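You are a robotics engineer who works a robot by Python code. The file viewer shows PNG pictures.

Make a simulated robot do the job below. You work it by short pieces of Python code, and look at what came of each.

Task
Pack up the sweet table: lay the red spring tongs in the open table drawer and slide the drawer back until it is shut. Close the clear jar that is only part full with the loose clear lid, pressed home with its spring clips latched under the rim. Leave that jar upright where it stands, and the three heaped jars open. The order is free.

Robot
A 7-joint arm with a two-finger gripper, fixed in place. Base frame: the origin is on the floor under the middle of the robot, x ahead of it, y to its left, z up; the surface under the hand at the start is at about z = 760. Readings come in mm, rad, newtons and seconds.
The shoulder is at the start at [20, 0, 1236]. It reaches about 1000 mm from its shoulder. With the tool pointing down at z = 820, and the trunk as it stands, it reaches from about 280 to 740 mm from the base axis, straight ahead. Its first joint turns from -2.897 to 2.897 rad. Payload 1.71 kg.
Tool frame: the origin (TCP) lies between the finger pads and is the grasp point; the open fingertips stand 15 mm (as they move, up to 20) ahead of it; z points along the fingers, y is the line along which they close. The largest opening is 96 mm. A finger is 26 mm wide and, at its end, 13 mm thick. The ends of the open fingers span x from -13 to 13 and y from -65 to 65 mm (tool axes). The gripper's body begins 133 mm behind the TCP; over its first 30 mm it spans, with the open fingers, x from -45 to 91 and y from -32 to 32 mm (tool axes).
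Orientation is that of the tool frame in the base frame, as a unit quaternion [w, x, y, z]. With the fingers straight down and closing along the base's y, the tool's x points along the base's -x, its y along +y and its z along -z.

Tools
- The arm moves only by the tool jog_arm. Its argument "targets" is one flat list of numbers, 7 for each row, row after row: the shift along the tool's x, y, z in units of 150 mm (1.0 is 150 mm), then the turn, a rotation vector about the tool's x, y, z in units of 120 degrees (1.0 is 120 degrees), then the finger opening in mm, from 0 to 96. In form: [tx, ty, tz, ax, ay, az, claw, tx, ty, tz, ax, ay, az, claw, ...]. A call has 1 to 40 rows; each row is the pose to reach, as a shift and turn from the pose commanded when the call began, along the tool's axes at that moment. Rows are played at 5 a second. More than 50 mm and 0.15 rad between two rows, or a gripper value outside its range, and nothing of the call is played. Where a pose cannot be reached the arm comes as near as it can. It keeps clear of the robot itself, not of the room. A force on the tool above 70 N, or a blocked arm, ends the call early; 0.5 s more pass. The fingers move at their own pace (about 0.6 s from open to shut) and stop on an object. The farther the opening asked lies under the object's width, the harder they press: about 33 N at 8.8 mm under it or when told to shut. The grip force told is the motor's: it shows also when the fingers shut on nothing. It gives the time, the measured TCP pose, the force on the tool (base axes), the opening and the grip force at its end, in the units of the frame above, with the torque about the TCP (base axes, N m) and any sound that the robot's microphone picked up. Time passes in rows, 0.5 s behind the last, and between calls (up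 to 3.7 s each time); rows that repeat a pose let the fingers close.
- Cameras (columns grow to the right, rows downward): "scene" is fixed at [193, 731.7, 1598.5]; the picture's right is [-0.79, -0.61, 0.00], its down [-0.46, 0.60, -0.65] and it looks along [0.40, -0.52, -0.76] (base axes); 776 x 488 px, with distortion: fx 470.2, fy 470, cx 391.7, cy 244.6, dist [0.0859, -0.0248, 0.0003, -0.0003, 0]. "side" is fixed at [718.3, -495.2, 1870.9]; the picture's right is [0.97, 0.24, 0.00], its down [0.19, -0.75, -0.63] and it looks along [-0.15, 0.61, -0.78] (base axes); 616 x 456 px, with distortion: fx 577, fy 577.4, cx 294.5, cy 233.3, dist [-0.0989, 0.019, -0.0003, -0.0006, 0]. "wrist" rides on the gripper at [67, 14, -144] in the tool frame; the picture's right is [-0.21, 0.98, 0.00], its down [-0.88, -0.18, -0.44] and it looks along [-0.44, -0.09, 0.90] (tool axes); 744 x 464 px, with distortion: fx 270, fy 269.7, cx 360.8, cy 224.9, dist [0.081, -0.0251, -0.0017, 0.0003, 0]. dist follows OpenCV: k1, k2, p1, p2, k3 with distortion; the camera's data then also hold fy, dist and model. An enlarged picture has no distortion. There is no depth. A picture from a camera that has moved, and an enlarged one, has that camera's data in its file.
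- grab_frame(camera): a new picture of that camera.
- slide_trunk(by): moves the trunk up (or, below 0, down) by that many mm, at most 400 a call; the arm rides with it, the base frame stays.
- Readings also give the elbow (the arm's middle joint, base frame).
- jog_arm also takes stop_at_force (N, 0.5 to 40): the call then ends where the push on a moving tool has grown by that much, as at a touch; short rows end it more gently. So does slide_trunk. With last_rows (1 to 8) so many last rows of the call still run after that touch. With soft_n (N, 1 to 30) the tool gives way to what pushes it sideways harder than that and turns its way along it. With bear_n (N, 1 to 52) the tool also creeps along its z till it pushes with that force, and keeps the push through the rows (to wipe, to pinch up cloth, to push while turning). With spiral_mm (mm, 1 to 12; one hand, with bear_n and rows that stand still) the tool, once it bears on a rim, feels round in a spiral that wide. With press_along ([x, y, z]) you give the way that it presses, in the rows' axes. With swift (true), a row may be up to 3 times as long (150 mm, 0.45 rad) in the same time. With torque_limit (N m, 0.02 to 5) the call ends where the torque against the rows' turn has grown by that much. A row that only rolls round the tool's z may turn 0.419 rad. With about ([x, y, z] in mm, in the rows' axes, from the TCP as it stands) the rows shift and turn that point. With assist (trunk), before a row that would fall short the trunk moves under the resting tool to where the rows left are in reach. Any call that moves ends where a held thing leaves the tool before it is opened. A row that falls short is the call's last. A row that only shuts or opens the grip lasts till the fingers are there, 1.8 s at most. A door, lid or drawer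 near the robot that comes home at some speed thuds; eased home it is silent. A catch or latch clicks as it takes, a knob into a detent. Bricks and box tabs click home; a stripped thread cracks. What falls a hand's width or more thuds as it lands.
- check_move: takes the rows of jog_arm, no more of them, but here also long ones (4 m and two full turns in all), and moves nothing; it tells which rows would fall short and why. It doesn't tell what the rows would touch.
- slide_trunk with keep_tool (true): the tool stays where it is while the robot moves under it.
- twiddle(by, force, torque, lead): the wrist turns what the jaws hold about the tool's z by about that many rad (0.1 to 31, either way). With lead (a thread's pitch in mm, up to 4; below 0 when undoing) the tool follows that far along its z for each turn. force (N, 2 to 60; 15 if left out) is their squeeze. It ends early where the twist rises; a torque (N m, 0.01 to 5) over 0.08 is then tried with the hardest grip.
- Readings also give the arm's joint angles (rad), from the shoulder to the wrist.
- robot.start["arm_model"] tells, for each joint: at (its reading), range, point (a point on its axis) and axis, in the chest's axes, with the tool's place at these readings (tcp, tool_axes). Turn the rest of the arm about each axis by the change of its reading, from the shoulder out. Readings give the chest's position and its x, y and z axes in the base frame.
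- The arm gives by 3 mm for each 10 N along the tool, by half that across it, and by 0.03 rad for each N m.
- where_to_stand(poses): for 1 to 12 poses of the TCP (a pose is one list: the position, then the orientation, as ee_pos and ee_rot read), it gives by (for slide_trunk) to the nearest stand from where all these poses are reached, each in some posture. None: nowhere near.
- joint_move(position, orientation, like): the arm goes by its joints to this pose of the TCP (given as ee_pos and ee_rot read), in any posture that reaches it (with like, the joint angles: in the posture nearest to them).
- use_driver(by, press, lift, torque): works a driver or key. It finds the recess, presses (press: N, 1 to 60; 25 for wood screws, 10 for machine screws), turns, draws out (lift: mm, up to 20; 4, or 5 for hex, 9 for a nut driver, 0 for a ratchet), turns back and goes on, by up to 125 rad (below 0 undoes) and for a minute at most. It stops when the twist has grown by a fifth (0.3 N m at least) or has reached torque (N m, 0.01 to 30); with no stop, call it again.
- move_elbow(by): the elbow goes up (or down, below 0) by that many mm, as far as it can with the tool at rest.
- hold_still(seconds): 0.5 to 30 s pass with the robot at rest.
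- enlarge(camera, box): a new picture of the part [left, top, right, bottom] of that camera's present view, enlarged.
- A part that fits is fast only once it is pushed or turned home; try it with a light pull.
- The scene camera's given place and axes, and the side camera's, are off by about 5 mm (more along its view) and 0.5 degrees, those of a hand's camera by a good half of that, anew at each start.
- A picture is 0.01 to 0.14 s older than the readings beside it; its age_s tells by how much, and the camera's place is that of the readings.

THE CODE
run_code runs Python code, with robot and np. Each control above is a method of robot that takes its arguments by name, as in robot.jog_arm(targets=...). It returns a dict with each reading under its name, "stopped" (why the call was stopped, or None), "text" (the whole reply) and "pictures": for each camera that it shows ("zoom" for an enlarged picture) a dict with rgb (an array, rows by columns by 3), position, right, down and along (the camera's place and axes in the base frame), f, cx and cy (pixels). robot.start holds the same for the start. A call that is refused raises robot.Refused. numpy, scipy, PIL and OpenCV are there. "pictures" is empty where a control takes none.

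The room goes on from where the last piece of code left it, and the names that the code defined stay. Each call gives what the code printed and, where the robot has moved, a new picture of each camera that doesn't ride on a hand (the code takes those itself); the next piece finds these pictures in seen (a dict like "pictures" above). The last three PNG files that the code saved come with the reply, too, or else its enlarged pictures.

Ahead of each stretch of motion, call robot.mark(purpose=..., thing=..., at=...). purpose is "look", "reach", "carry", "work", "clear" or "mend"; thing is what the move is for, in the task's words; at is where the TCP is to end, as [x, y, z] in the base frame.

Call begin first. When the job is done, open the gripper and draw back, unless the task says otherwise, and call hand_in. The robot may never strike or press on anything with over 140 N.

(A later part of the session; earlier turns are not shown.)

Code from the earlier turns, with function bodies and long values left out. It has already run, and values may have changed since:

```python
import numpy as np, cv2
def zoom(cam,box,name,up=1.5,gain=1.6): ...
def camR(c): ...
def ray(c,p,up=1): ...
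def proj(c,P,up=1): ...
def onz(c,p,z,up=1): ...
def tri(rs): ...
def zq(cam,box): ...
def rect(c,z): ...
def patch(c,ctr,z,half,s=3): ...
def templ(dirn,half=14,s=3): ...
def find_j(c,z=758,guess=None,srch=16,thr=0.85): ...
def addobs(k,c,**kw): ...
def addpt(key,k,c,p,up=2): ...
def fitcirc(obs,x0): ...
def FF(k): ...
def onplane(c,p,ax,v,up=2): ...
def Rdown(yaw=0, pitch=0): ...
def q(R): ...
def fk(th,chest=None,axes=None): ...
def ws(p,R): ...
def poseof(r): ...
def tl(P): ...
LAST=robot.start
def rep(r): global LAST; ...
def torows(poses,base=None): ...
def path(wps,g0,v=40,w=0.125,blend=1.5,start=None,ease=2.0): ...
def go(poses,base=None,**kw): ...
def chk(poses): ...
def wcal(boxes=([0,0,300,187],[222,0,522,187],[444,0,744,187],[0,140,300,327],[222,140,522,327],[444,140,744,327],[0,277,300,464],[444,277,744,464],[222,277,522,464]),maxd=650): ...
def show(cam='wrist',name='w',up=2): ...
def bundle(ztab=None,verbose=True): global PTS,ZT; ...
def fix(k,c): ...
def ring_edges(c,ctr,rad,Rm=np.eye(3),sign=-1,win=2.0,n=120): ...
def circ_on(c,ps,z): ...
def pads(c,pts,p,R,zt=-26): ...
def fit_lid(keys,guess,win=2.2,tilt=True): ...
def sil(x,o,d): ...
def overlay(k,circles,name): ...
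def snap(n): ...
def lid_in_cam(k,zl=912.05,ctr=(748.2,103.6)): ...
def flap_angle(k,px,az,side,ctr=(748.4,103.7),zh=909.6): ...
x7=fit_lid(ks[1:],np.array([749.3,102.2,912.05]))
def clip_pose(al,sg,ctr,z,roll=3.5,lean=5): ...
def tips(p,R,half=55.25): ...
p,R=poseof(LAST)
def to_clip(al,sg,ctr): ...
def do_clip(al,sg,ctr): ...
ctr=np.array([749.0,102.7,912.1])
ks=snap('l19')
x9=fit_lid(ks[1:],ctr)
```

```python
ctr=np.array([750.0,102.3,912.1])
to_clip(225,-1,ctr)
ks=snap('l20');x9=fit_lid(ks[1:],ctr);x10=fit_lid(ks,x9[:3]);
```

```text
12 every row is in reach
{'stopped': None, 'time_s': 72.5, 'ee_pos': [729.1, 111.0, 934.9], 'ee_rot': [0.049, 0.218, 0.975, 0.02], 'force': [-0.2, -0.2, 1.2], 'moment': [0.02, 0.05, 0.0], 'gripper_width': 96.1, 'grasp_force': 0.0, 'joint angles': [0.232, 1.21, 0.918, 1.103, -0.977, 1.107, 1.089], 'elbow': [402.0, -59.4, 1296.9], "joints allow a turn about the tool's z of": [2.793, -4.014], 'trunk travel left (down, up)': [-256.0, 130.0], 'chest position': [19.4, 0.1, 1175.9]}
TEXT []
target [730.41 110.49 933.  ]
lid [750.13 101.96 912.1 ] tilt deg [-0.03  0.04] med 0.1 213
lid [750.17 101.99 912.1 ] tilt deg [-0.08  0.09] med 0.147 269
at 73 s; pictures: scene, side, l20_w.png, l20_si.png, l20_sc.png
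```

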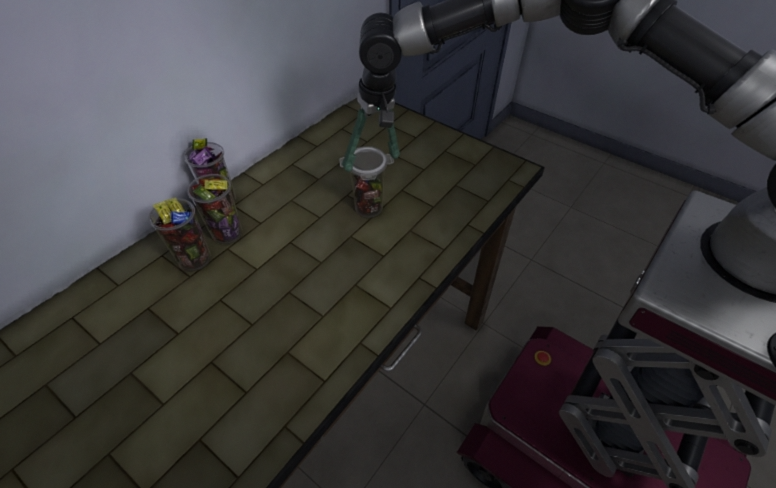

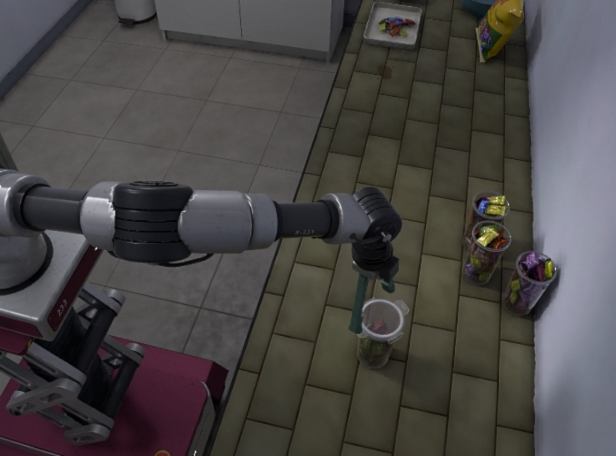

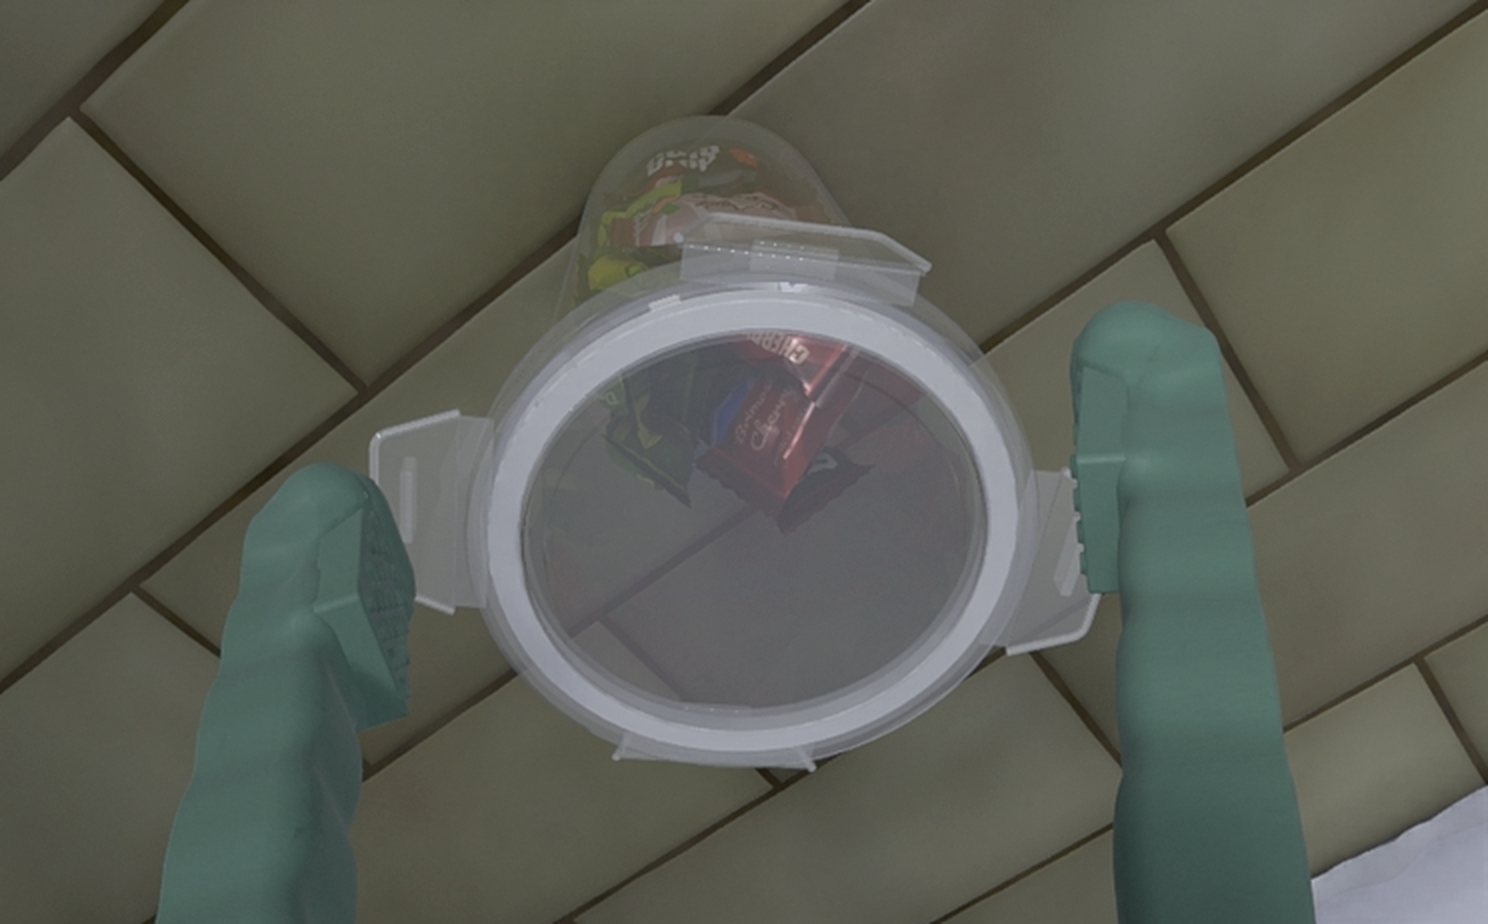

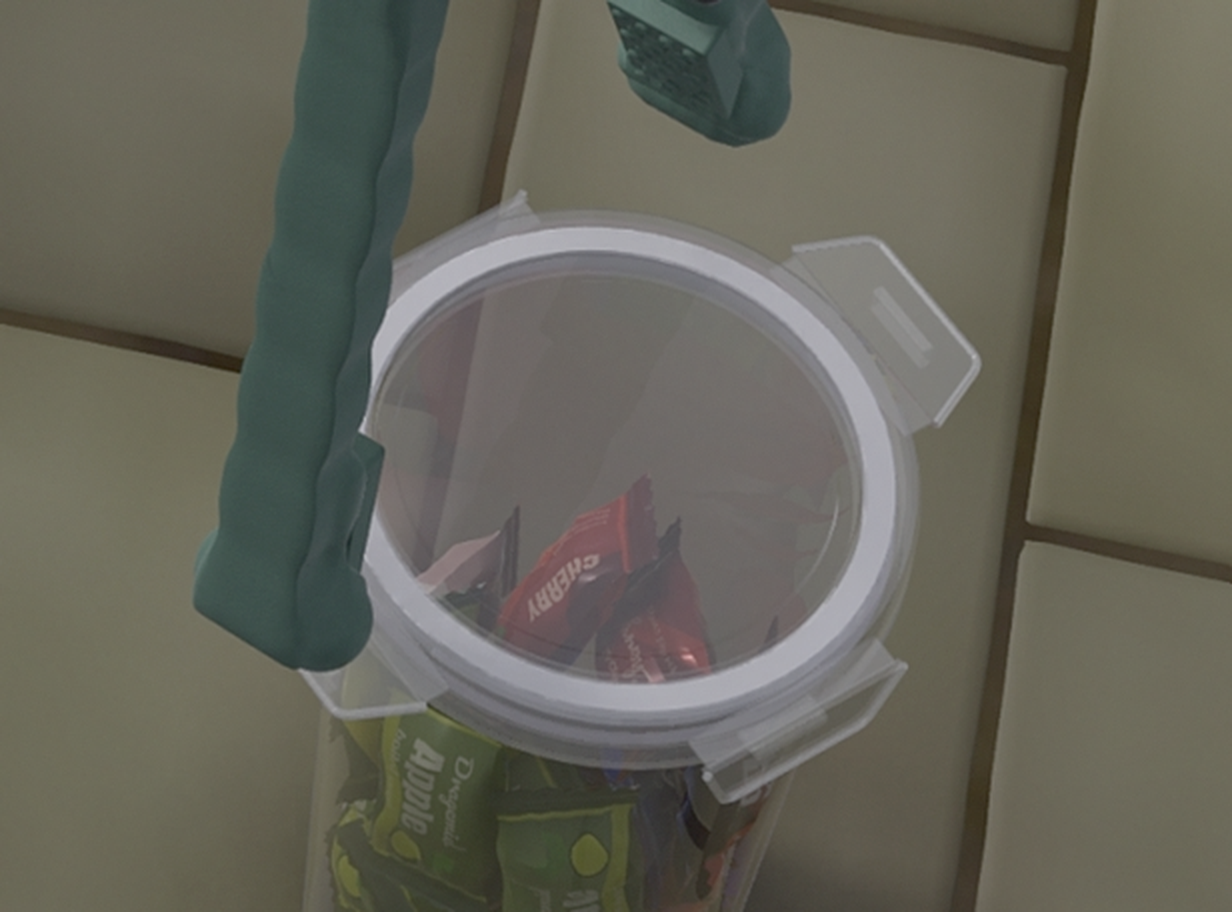

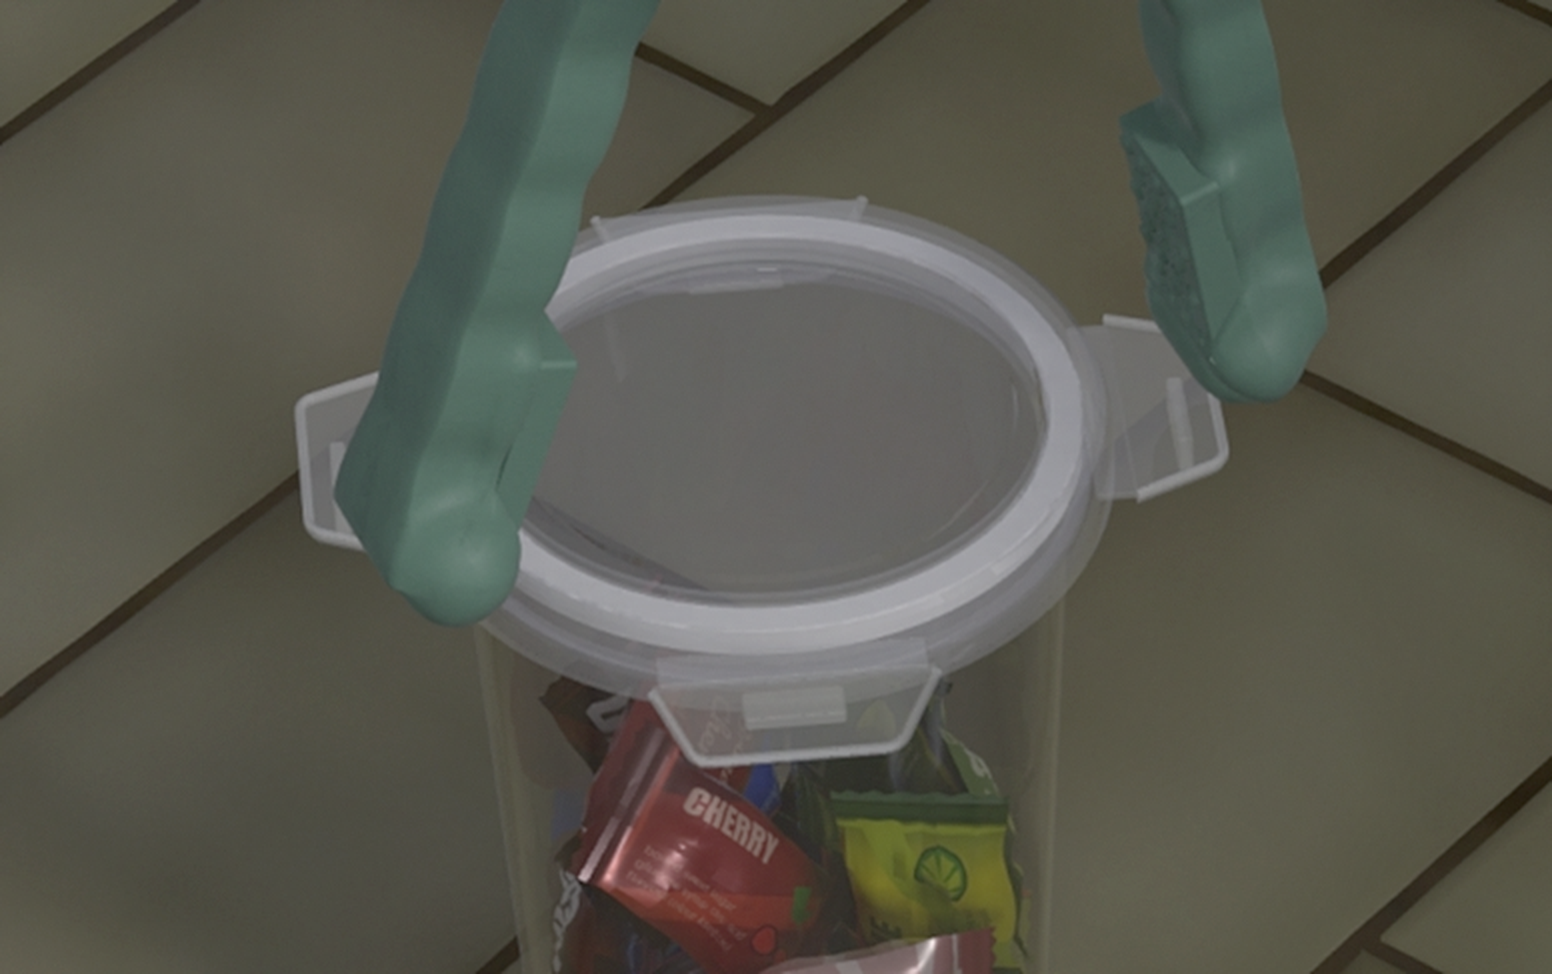

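```python
ctr=np.array([750.15,102.0,912.1])
ok=do_clip(225,-1,ctr)
ks=snap('l21');x9=fit_lid(ks[1:],ctr);x10=fit_lid(ks,x9[:3])
if ok and 'click' in str(LAST.get('heard')):
    ctr=np.r_[x10[:2],912.1]
    to_clip(45,1,ctr)
    ks=snap('l22');x9=fit_lid(ks[1:],ctr);x10=fit_lid(ks,x9[:3])
```

```text
{'stopped': None, 'time_s': 74.0, 'ee_pos': [729.4, 110.7, 915.0], 'ee_rot': [0.047, 0.218, 0.975, 0.018], 'force': [-1.4, -0.4, 2.5], 'moment': [-0.15, 0.05, -0.02], 'gripper_width': 96.1, 'grasp_force': 0.5, 'joint angles': [0.222, 1.236, 0.894, 1.096, -0.984, 1.082, 1.093], 'elbow': [402.8, -58.6, 1284.0], "joints allow a turn about the tool's z of": [2.793, -4.014], 'trunk travel left (down, up)': [-256.0, 130.0], 'chest position': [19.2, 0.1, 1175.9]}
TEXT []
target [730.56 110.19 913.5 ] err [-1.16  0.51  1.5 ]
{'stopped': None, 'time_s': 75.0, 'ee_pos': [729.5, 110.3, 913.7], 'ee_rot': [0.046, 0.217, 0.975, 0.022], 'force': [-0.6, -0.2, 2.6], 'mean force': [-0.6, -0.37, 2.59], 'moment': [0.05, -0.03, 0.0], 'gripper_width': 90.7, 'grasp_force': 30.8, 'joint angles': [0.225, 1.239, 0.899, 1.093, -0.979, 1.082, 1.086], 'elbow': [407.4, -59.3, 1283.5], "joints allow a turn about the tool's z of": [2.793, -4.014], 'trunk travel left (down, up)': [-256.0, 130.0], 'chest position': [19.2, 0.2, 1175.8], 'heard': 'click'}
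TEXT []
lid [750.94 102.74 912.13] tilt deg [-0.17  0.25] med 0.101 198
lid [751.06 102.63 912.27] tilt deg [-0.15 -0.21] med 0.148 336
11 every row is in reach
{'stopped': None, 'time_s': 78.7, 'ee_pos': [746.1, 122.9, 933.4], 'ee_rot': [0.017, 0.533, 0.844, -0.05], 'force': [0.4, -0.4, 0.7], 'moment': [-0.02, 0.02, 0.03], 'gripper_width': 95.6, 'grasp_force': 0.0, 'joint angles': [-0.016, 1.326, 0.747, 0.62, -0.834, 1.403, 1.578], 'elbow': [419.1, 30.9, 1245.6], "joints allow a turn about the tool's z of": [1.571, -4.363], 'trunk travel left (down, up)': [-256.0, 130.0], 'chest position': [19.5, 0.3, 1175.8]}
TEXT []
target [745.03 123.25 933.  ]
lid [750.68 102.58 912.1 ] tilt deg [-0.05  0.26] med 0.146 225
lid [750.68 102.61 912.09] tilt deg [-0.04  0.26] med 0.194 309
at 79 s; pictures: scene, side, l22_w.png, l22_si.png, l22_sc.png
```

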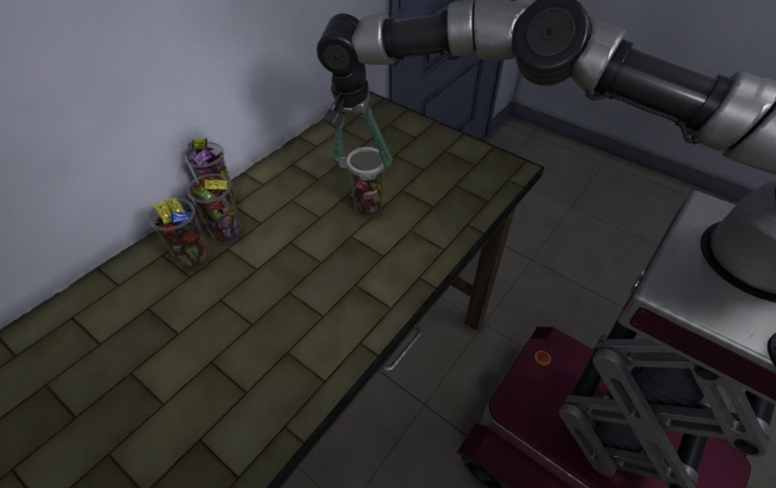

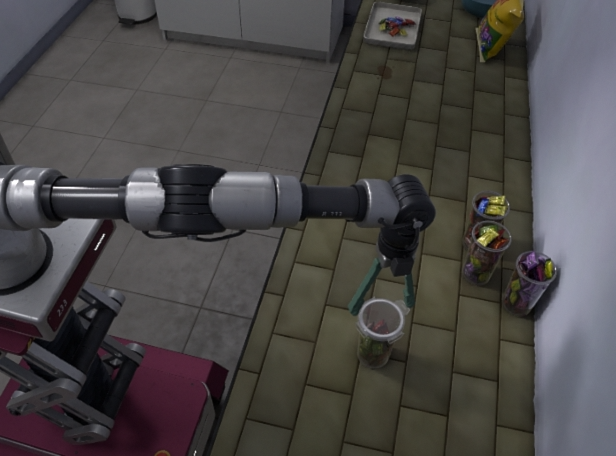

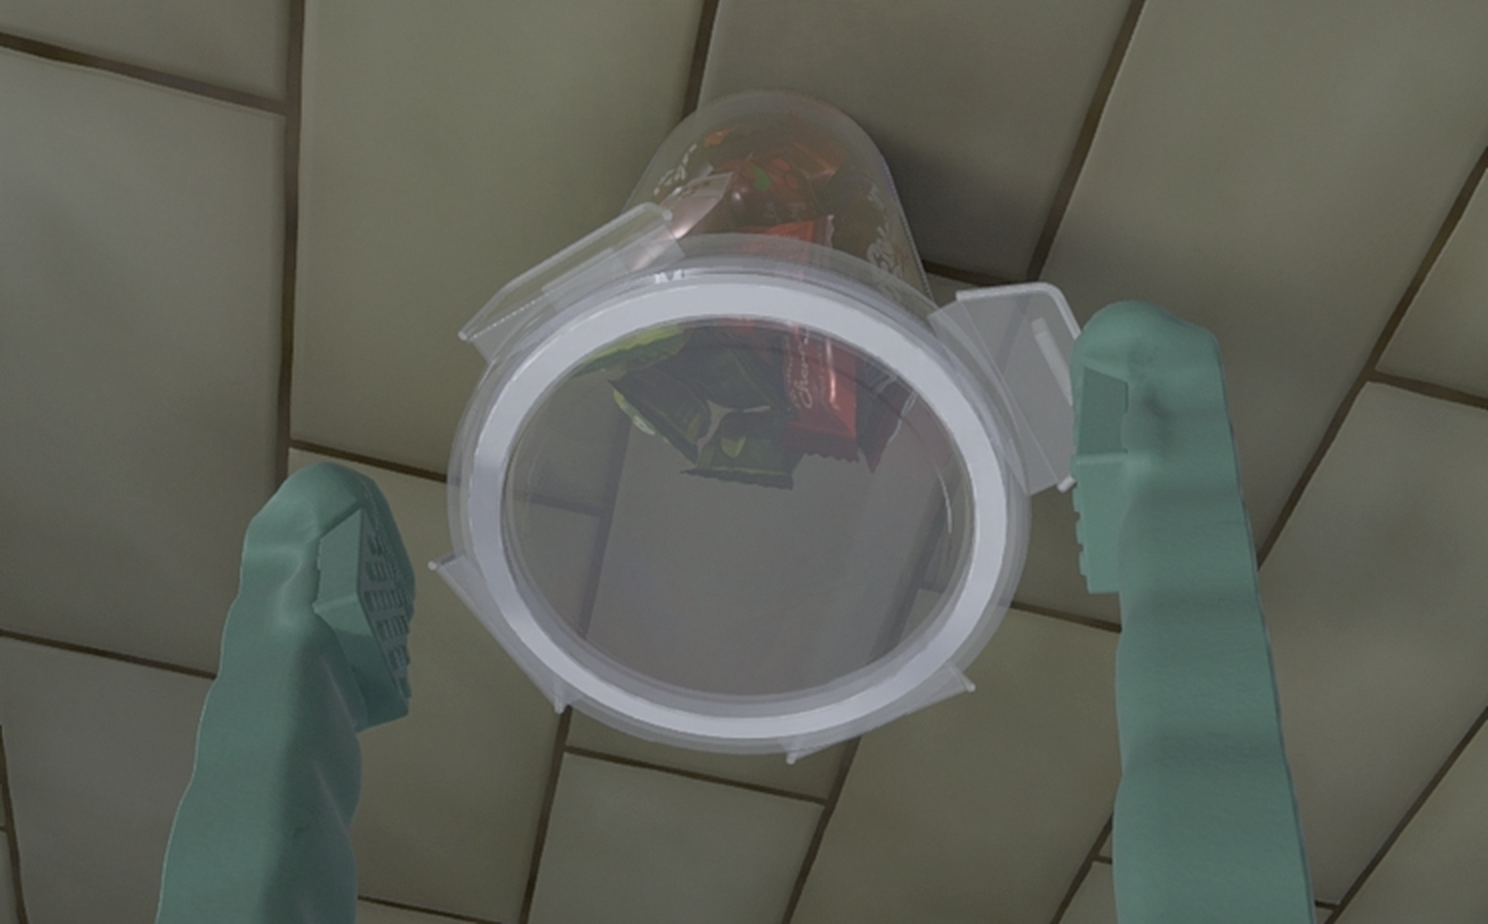

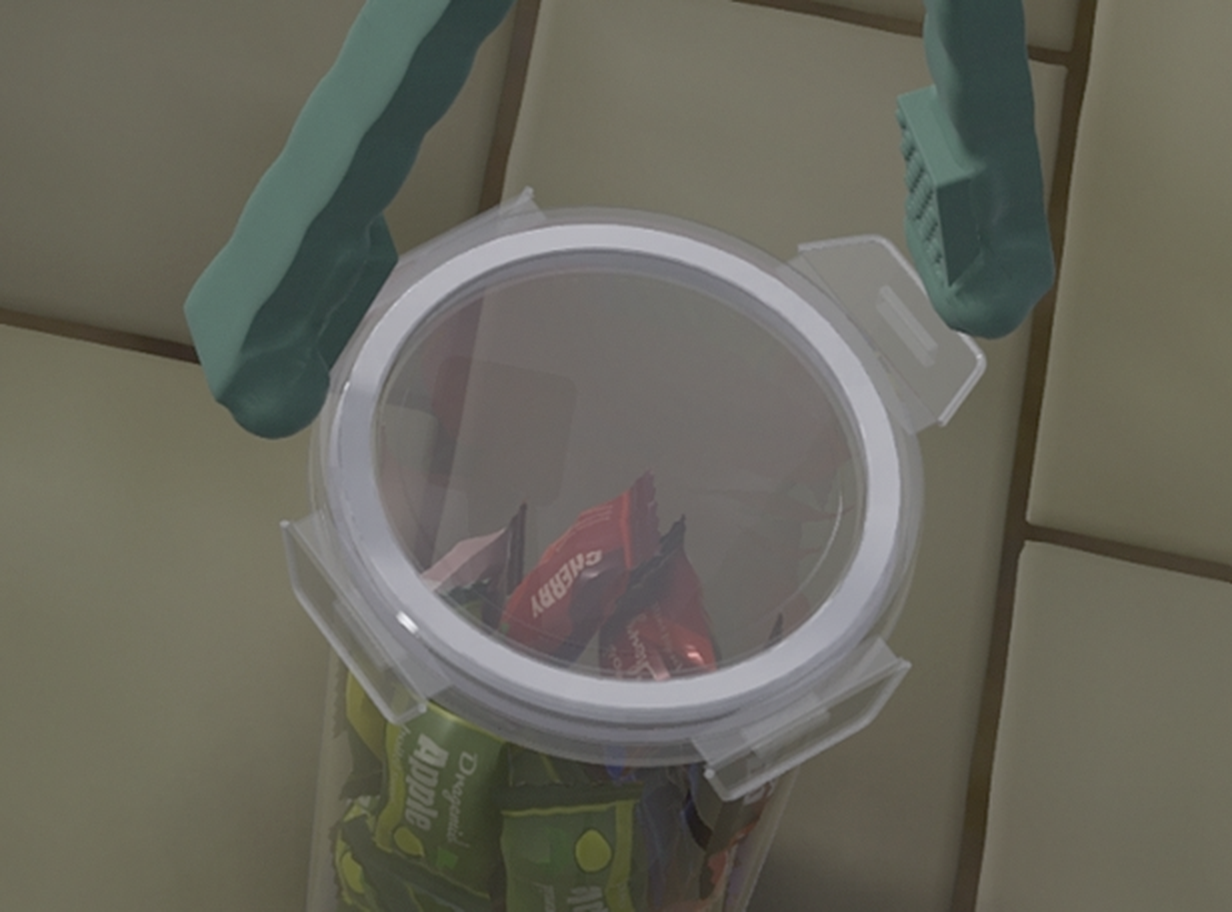

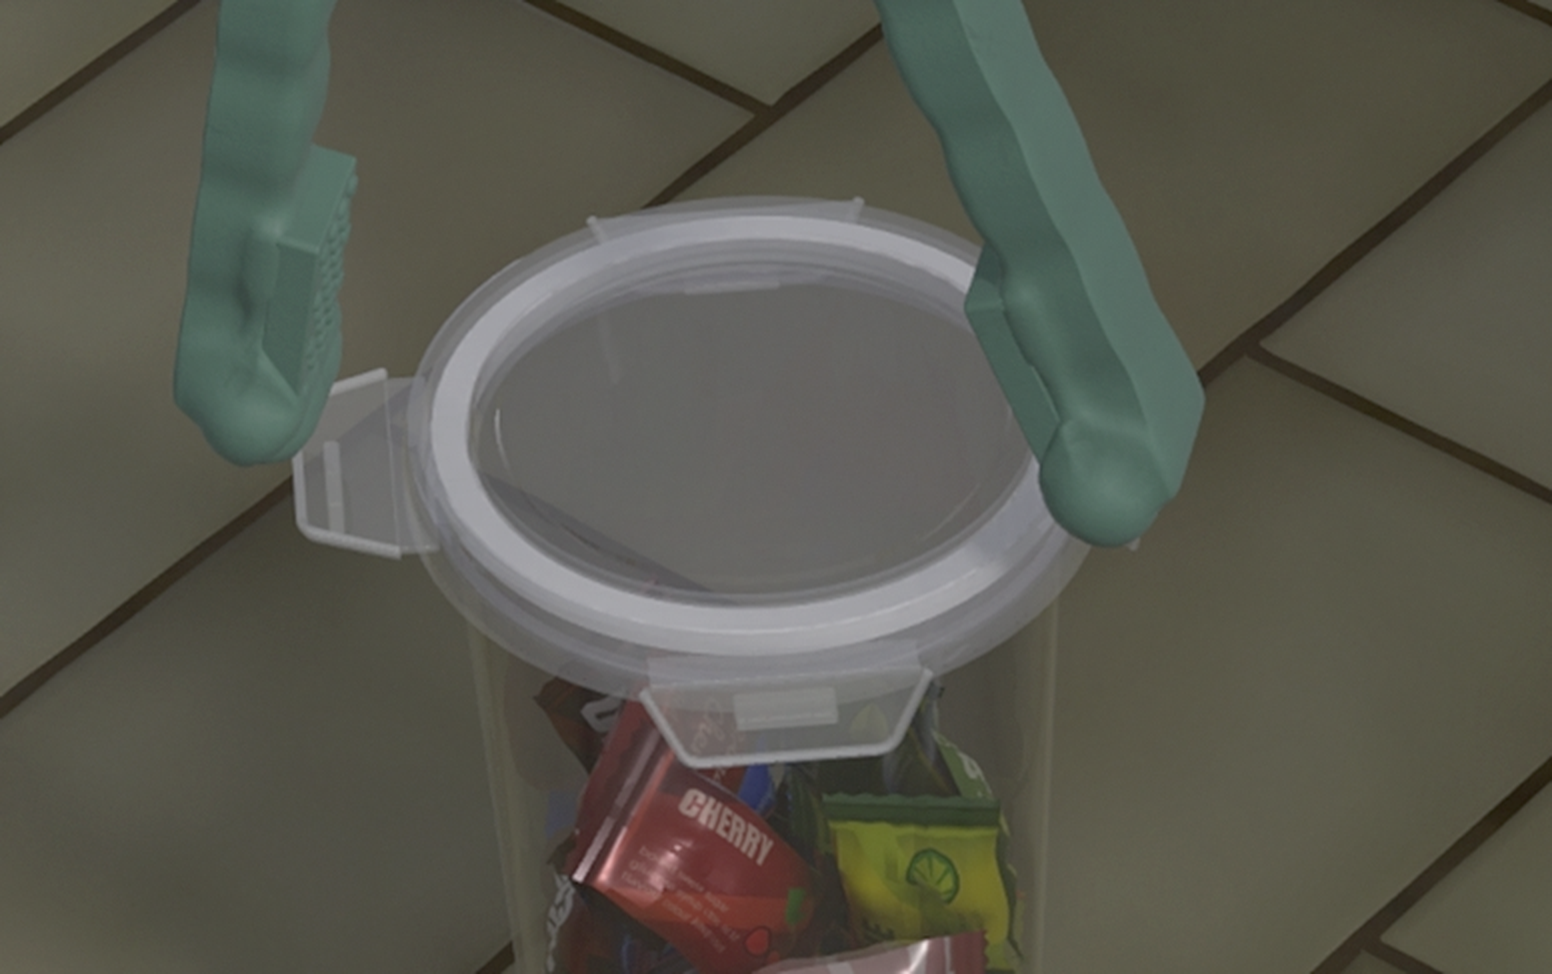

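```python
ctr=np.array([750.7,102.6,912.1])
ok=do_clip(45,1,ctr);print(ok)
ks=snap('l23');x9=fit_lid(ks[1:],ctr);x10=fit_lid(ks,x9[:3])
```

```text
{'stopped': None, 'time_s': 80.0, 'ee_pos': [745.9, 123.5, 914.4], 'ee_rot': [0.019, 0.535, 0.843, -0.049], 'force': [-1.1, -0.2, 2.9], 'moment': [-0.03, -0.01, -0.05], 'gripper_width': 95.6, 'grasp_force': 0.0, 'joint angles': [-0.017, 1.347, 0.735, 0.627, -0.834, 1.372, 1.587], 'elbow': [417.3, 32.7, 1238.2], "joints allow a turn about the tool's z of": [1.571, -4.538], 'trunk travel left (down, up)': [-256.0, 130.0], 'chest position': [19.1, 0.2, 1175.9]}
TEXT []
target [744.67 123.22 913.5 ] err [1.23 0.28 0.9 ]
{'stopped': None, 'time_s': 81.3, 'ee_pos': [745.5, 122.5, 914.4], 'ee_rot': [0.02, 0.533, 0.844, -0.055], 'force': [0.5, -0.3, 3.2], 'mean force': [-0.27, -0.58, 3.38], 'moment': [-0.07, 0.01, -0.04], 'gripper_width': 92.7, 'grasp_force': 32.1, 'joint angles': [-0.023, 1.349, 0.73, 0.621, -0.836, 1.379, 1.585], 'elbow': [416.4, 36.1, 1237.5], "joints allow a turn about the tool's z of": [1.571, -4.538], 'trunk travel left (down, up)': [-256.0, 130.0], 'chest position': [19.2, 0.1, 1175.9], 'heard': 'click'}
TEXT []
True
lid [751.41 103.2  912.09] tilt deg [-0.18  0.19] med 0.121 210
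lid [751.56 103.26 912.03] tilt deg [-0.24  0.27] med 0.19 298
at 81 s; pictures: scene, side, l23_w.png, l23_si.png, l23_sc.png
```

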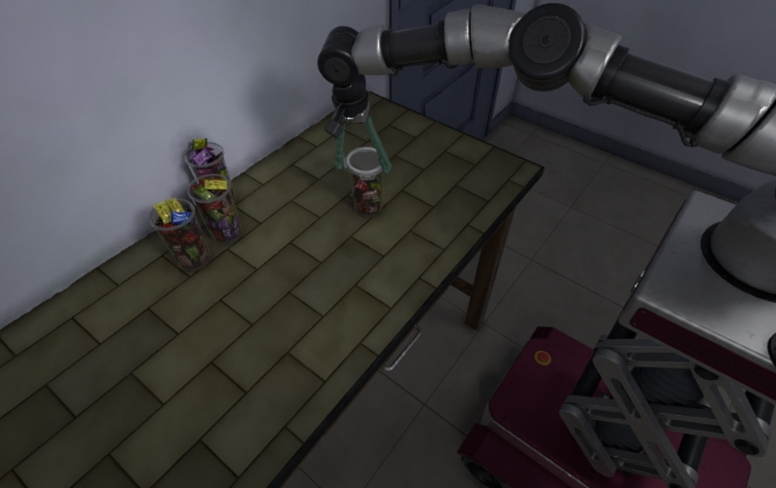

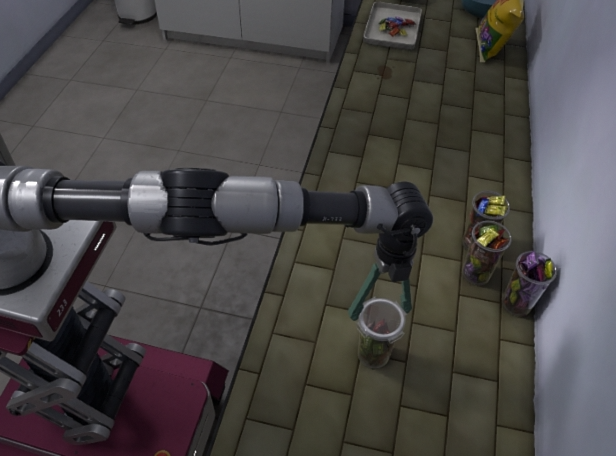

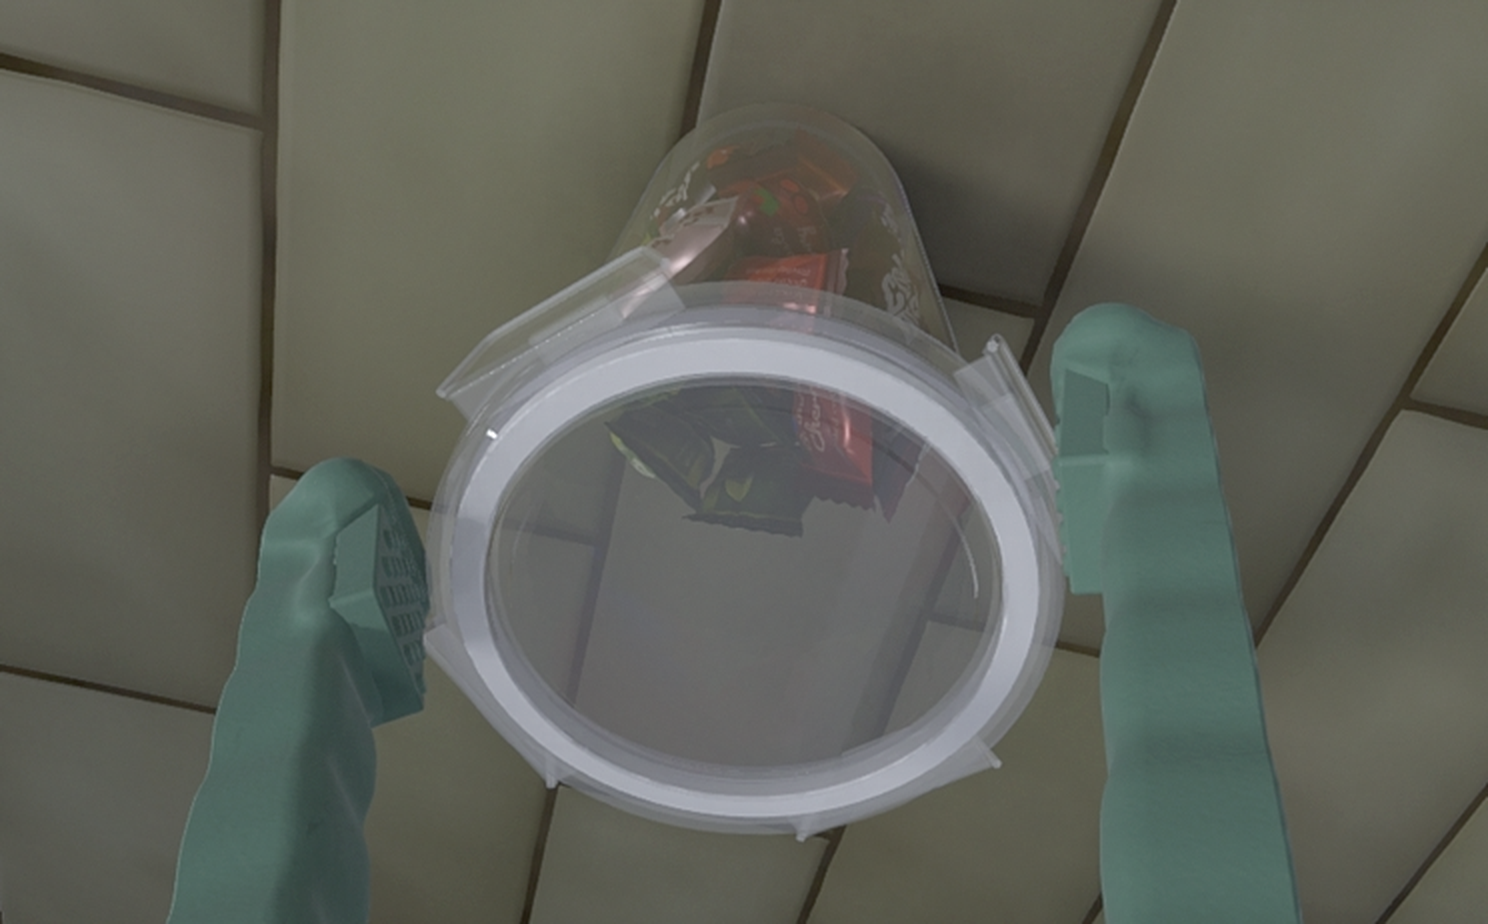

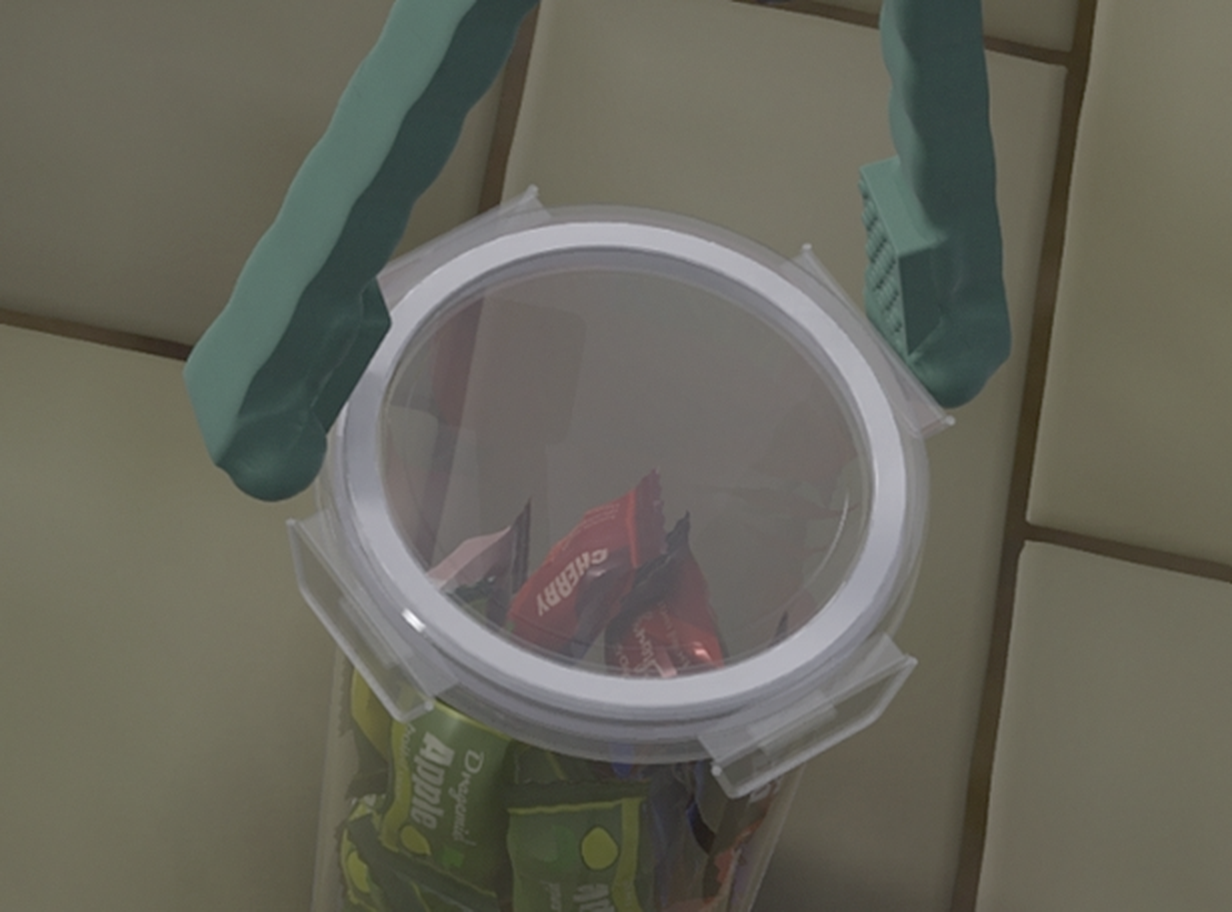

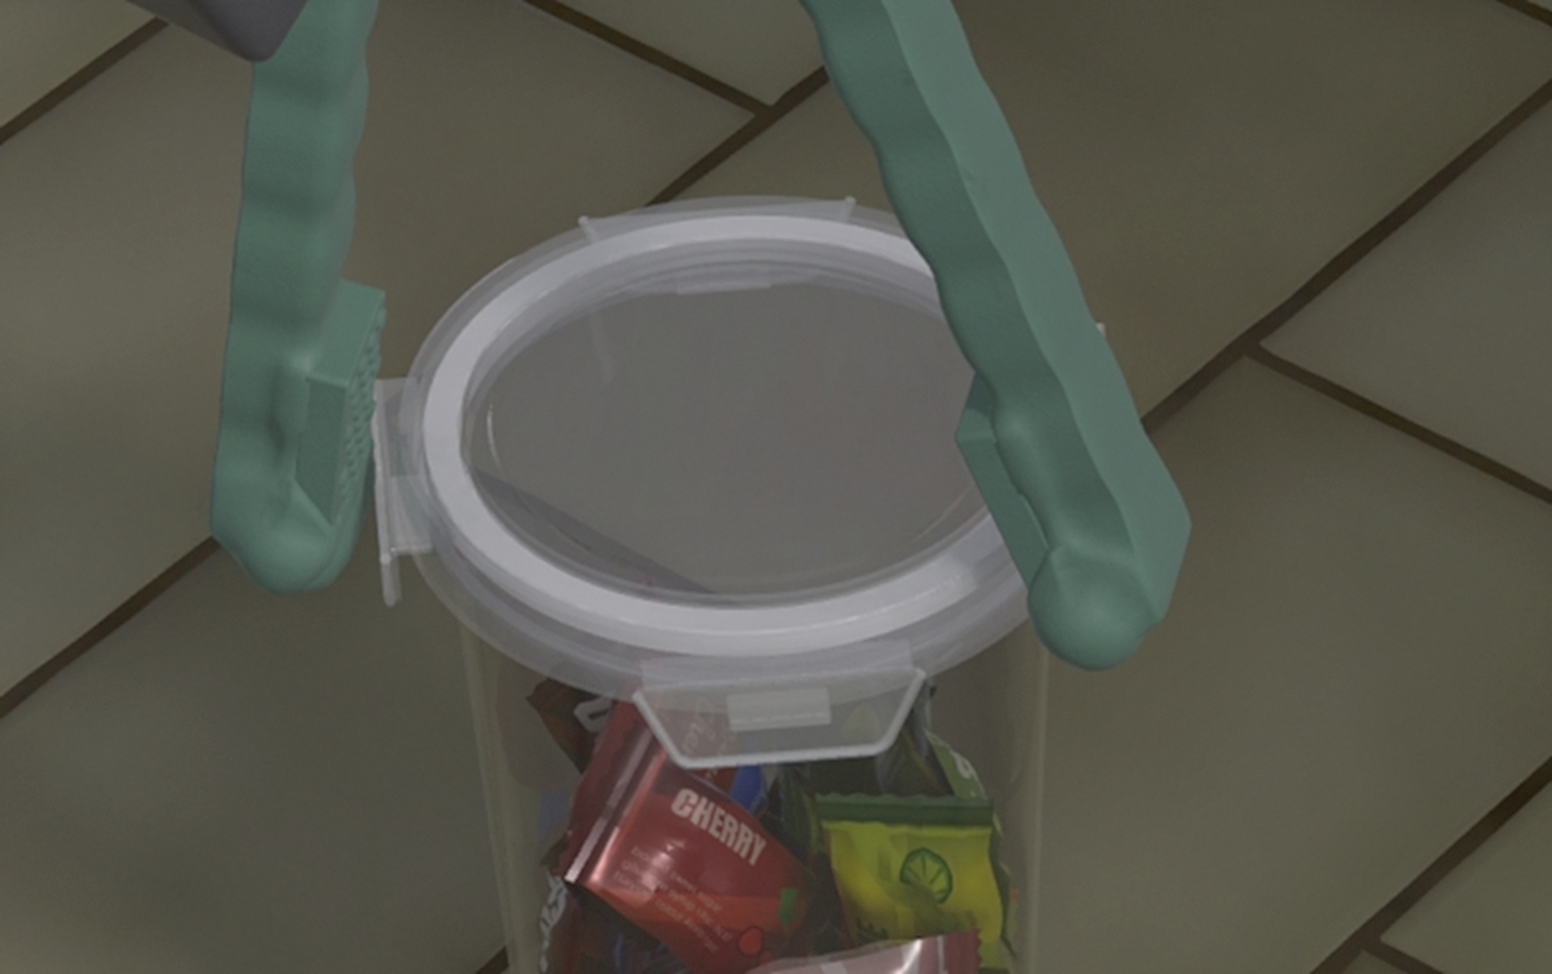

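```python
b0=zq('scene',[335,165,405,225])
p,R=poseof(LAST);pbase=p.copy()
robot.mark(purpose='work',thing='loose clear lid',at=[float(p[0]),float(p[1]),float(p[2]+2.5)])
go([(p+[0,0,z],R,80) for z in (2.5,4.5,4.5,4.5)])
b1=zq('scene',[335,165,405,225])
ks=snap('l24');x11=fit_lid(ks[1:],x10[:3]+[0,0,2]);x11=fit_lid(ks,x11[:3])
g0=b0['rgb'].mean(2).astype(np.float32);g1=b1['rgb'].mean(2).astype(np.float32)
r_=cv2.matchTemplate(g1,g0[200:340,300:430],cv2.TM_CCOEFF_NORMED);print('sweets shift px',np.array(np.unravel_index(r_.argmax(),r_.shape))[::-1]-[300,200],r_.max())
P_=np.array([735,120,810.]);print('expected',proj(fix('scene',b0),P_+x11[:3]-x10[:3])-proj(fix('scene',b0),P_))
```

```text
{'stopped': None, 'time_s': 82.2, 'ee_pos': [746.4, 123.9, 916.6], 'ee_rot': [0.019, 0.533, 0.844, -0.053], 'force': [-0.4, 0.1, -1.3], 'mean force': [0.32, 0.09, -1.8], 'moment': [0.01, 0.01, -0.01], 'gripper_width': 92.7, 'grasp_force': 31.9, 'joint angles': [-0.026, 1.351, 0.73, 0.609, -0.833, 1.388, 1.578], 'elbow': [417.2, 35.2, 1239.3], "joints allow a turn about the tool's z of": [1.571, -4.363], 'trunk travel left (down, up)': [-256.0, 130.0], 'chest position': [19.5, 0.2, 1175.8]}
TEXT []
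lid [752.13 104.07 914.03] tilt deg [-0.07  0.36] med 0.109 211
lid [752.58 104.38 913.73] tilt deg [ 0.07 -0.12] med 0.157 319
sweets shift px [-4 -4] 0.9940063
expected [[-5.38 -3.59]]
at 82 s; pictures: scene, side, l24_w.png, l24_si.png, l24_sc.png
```

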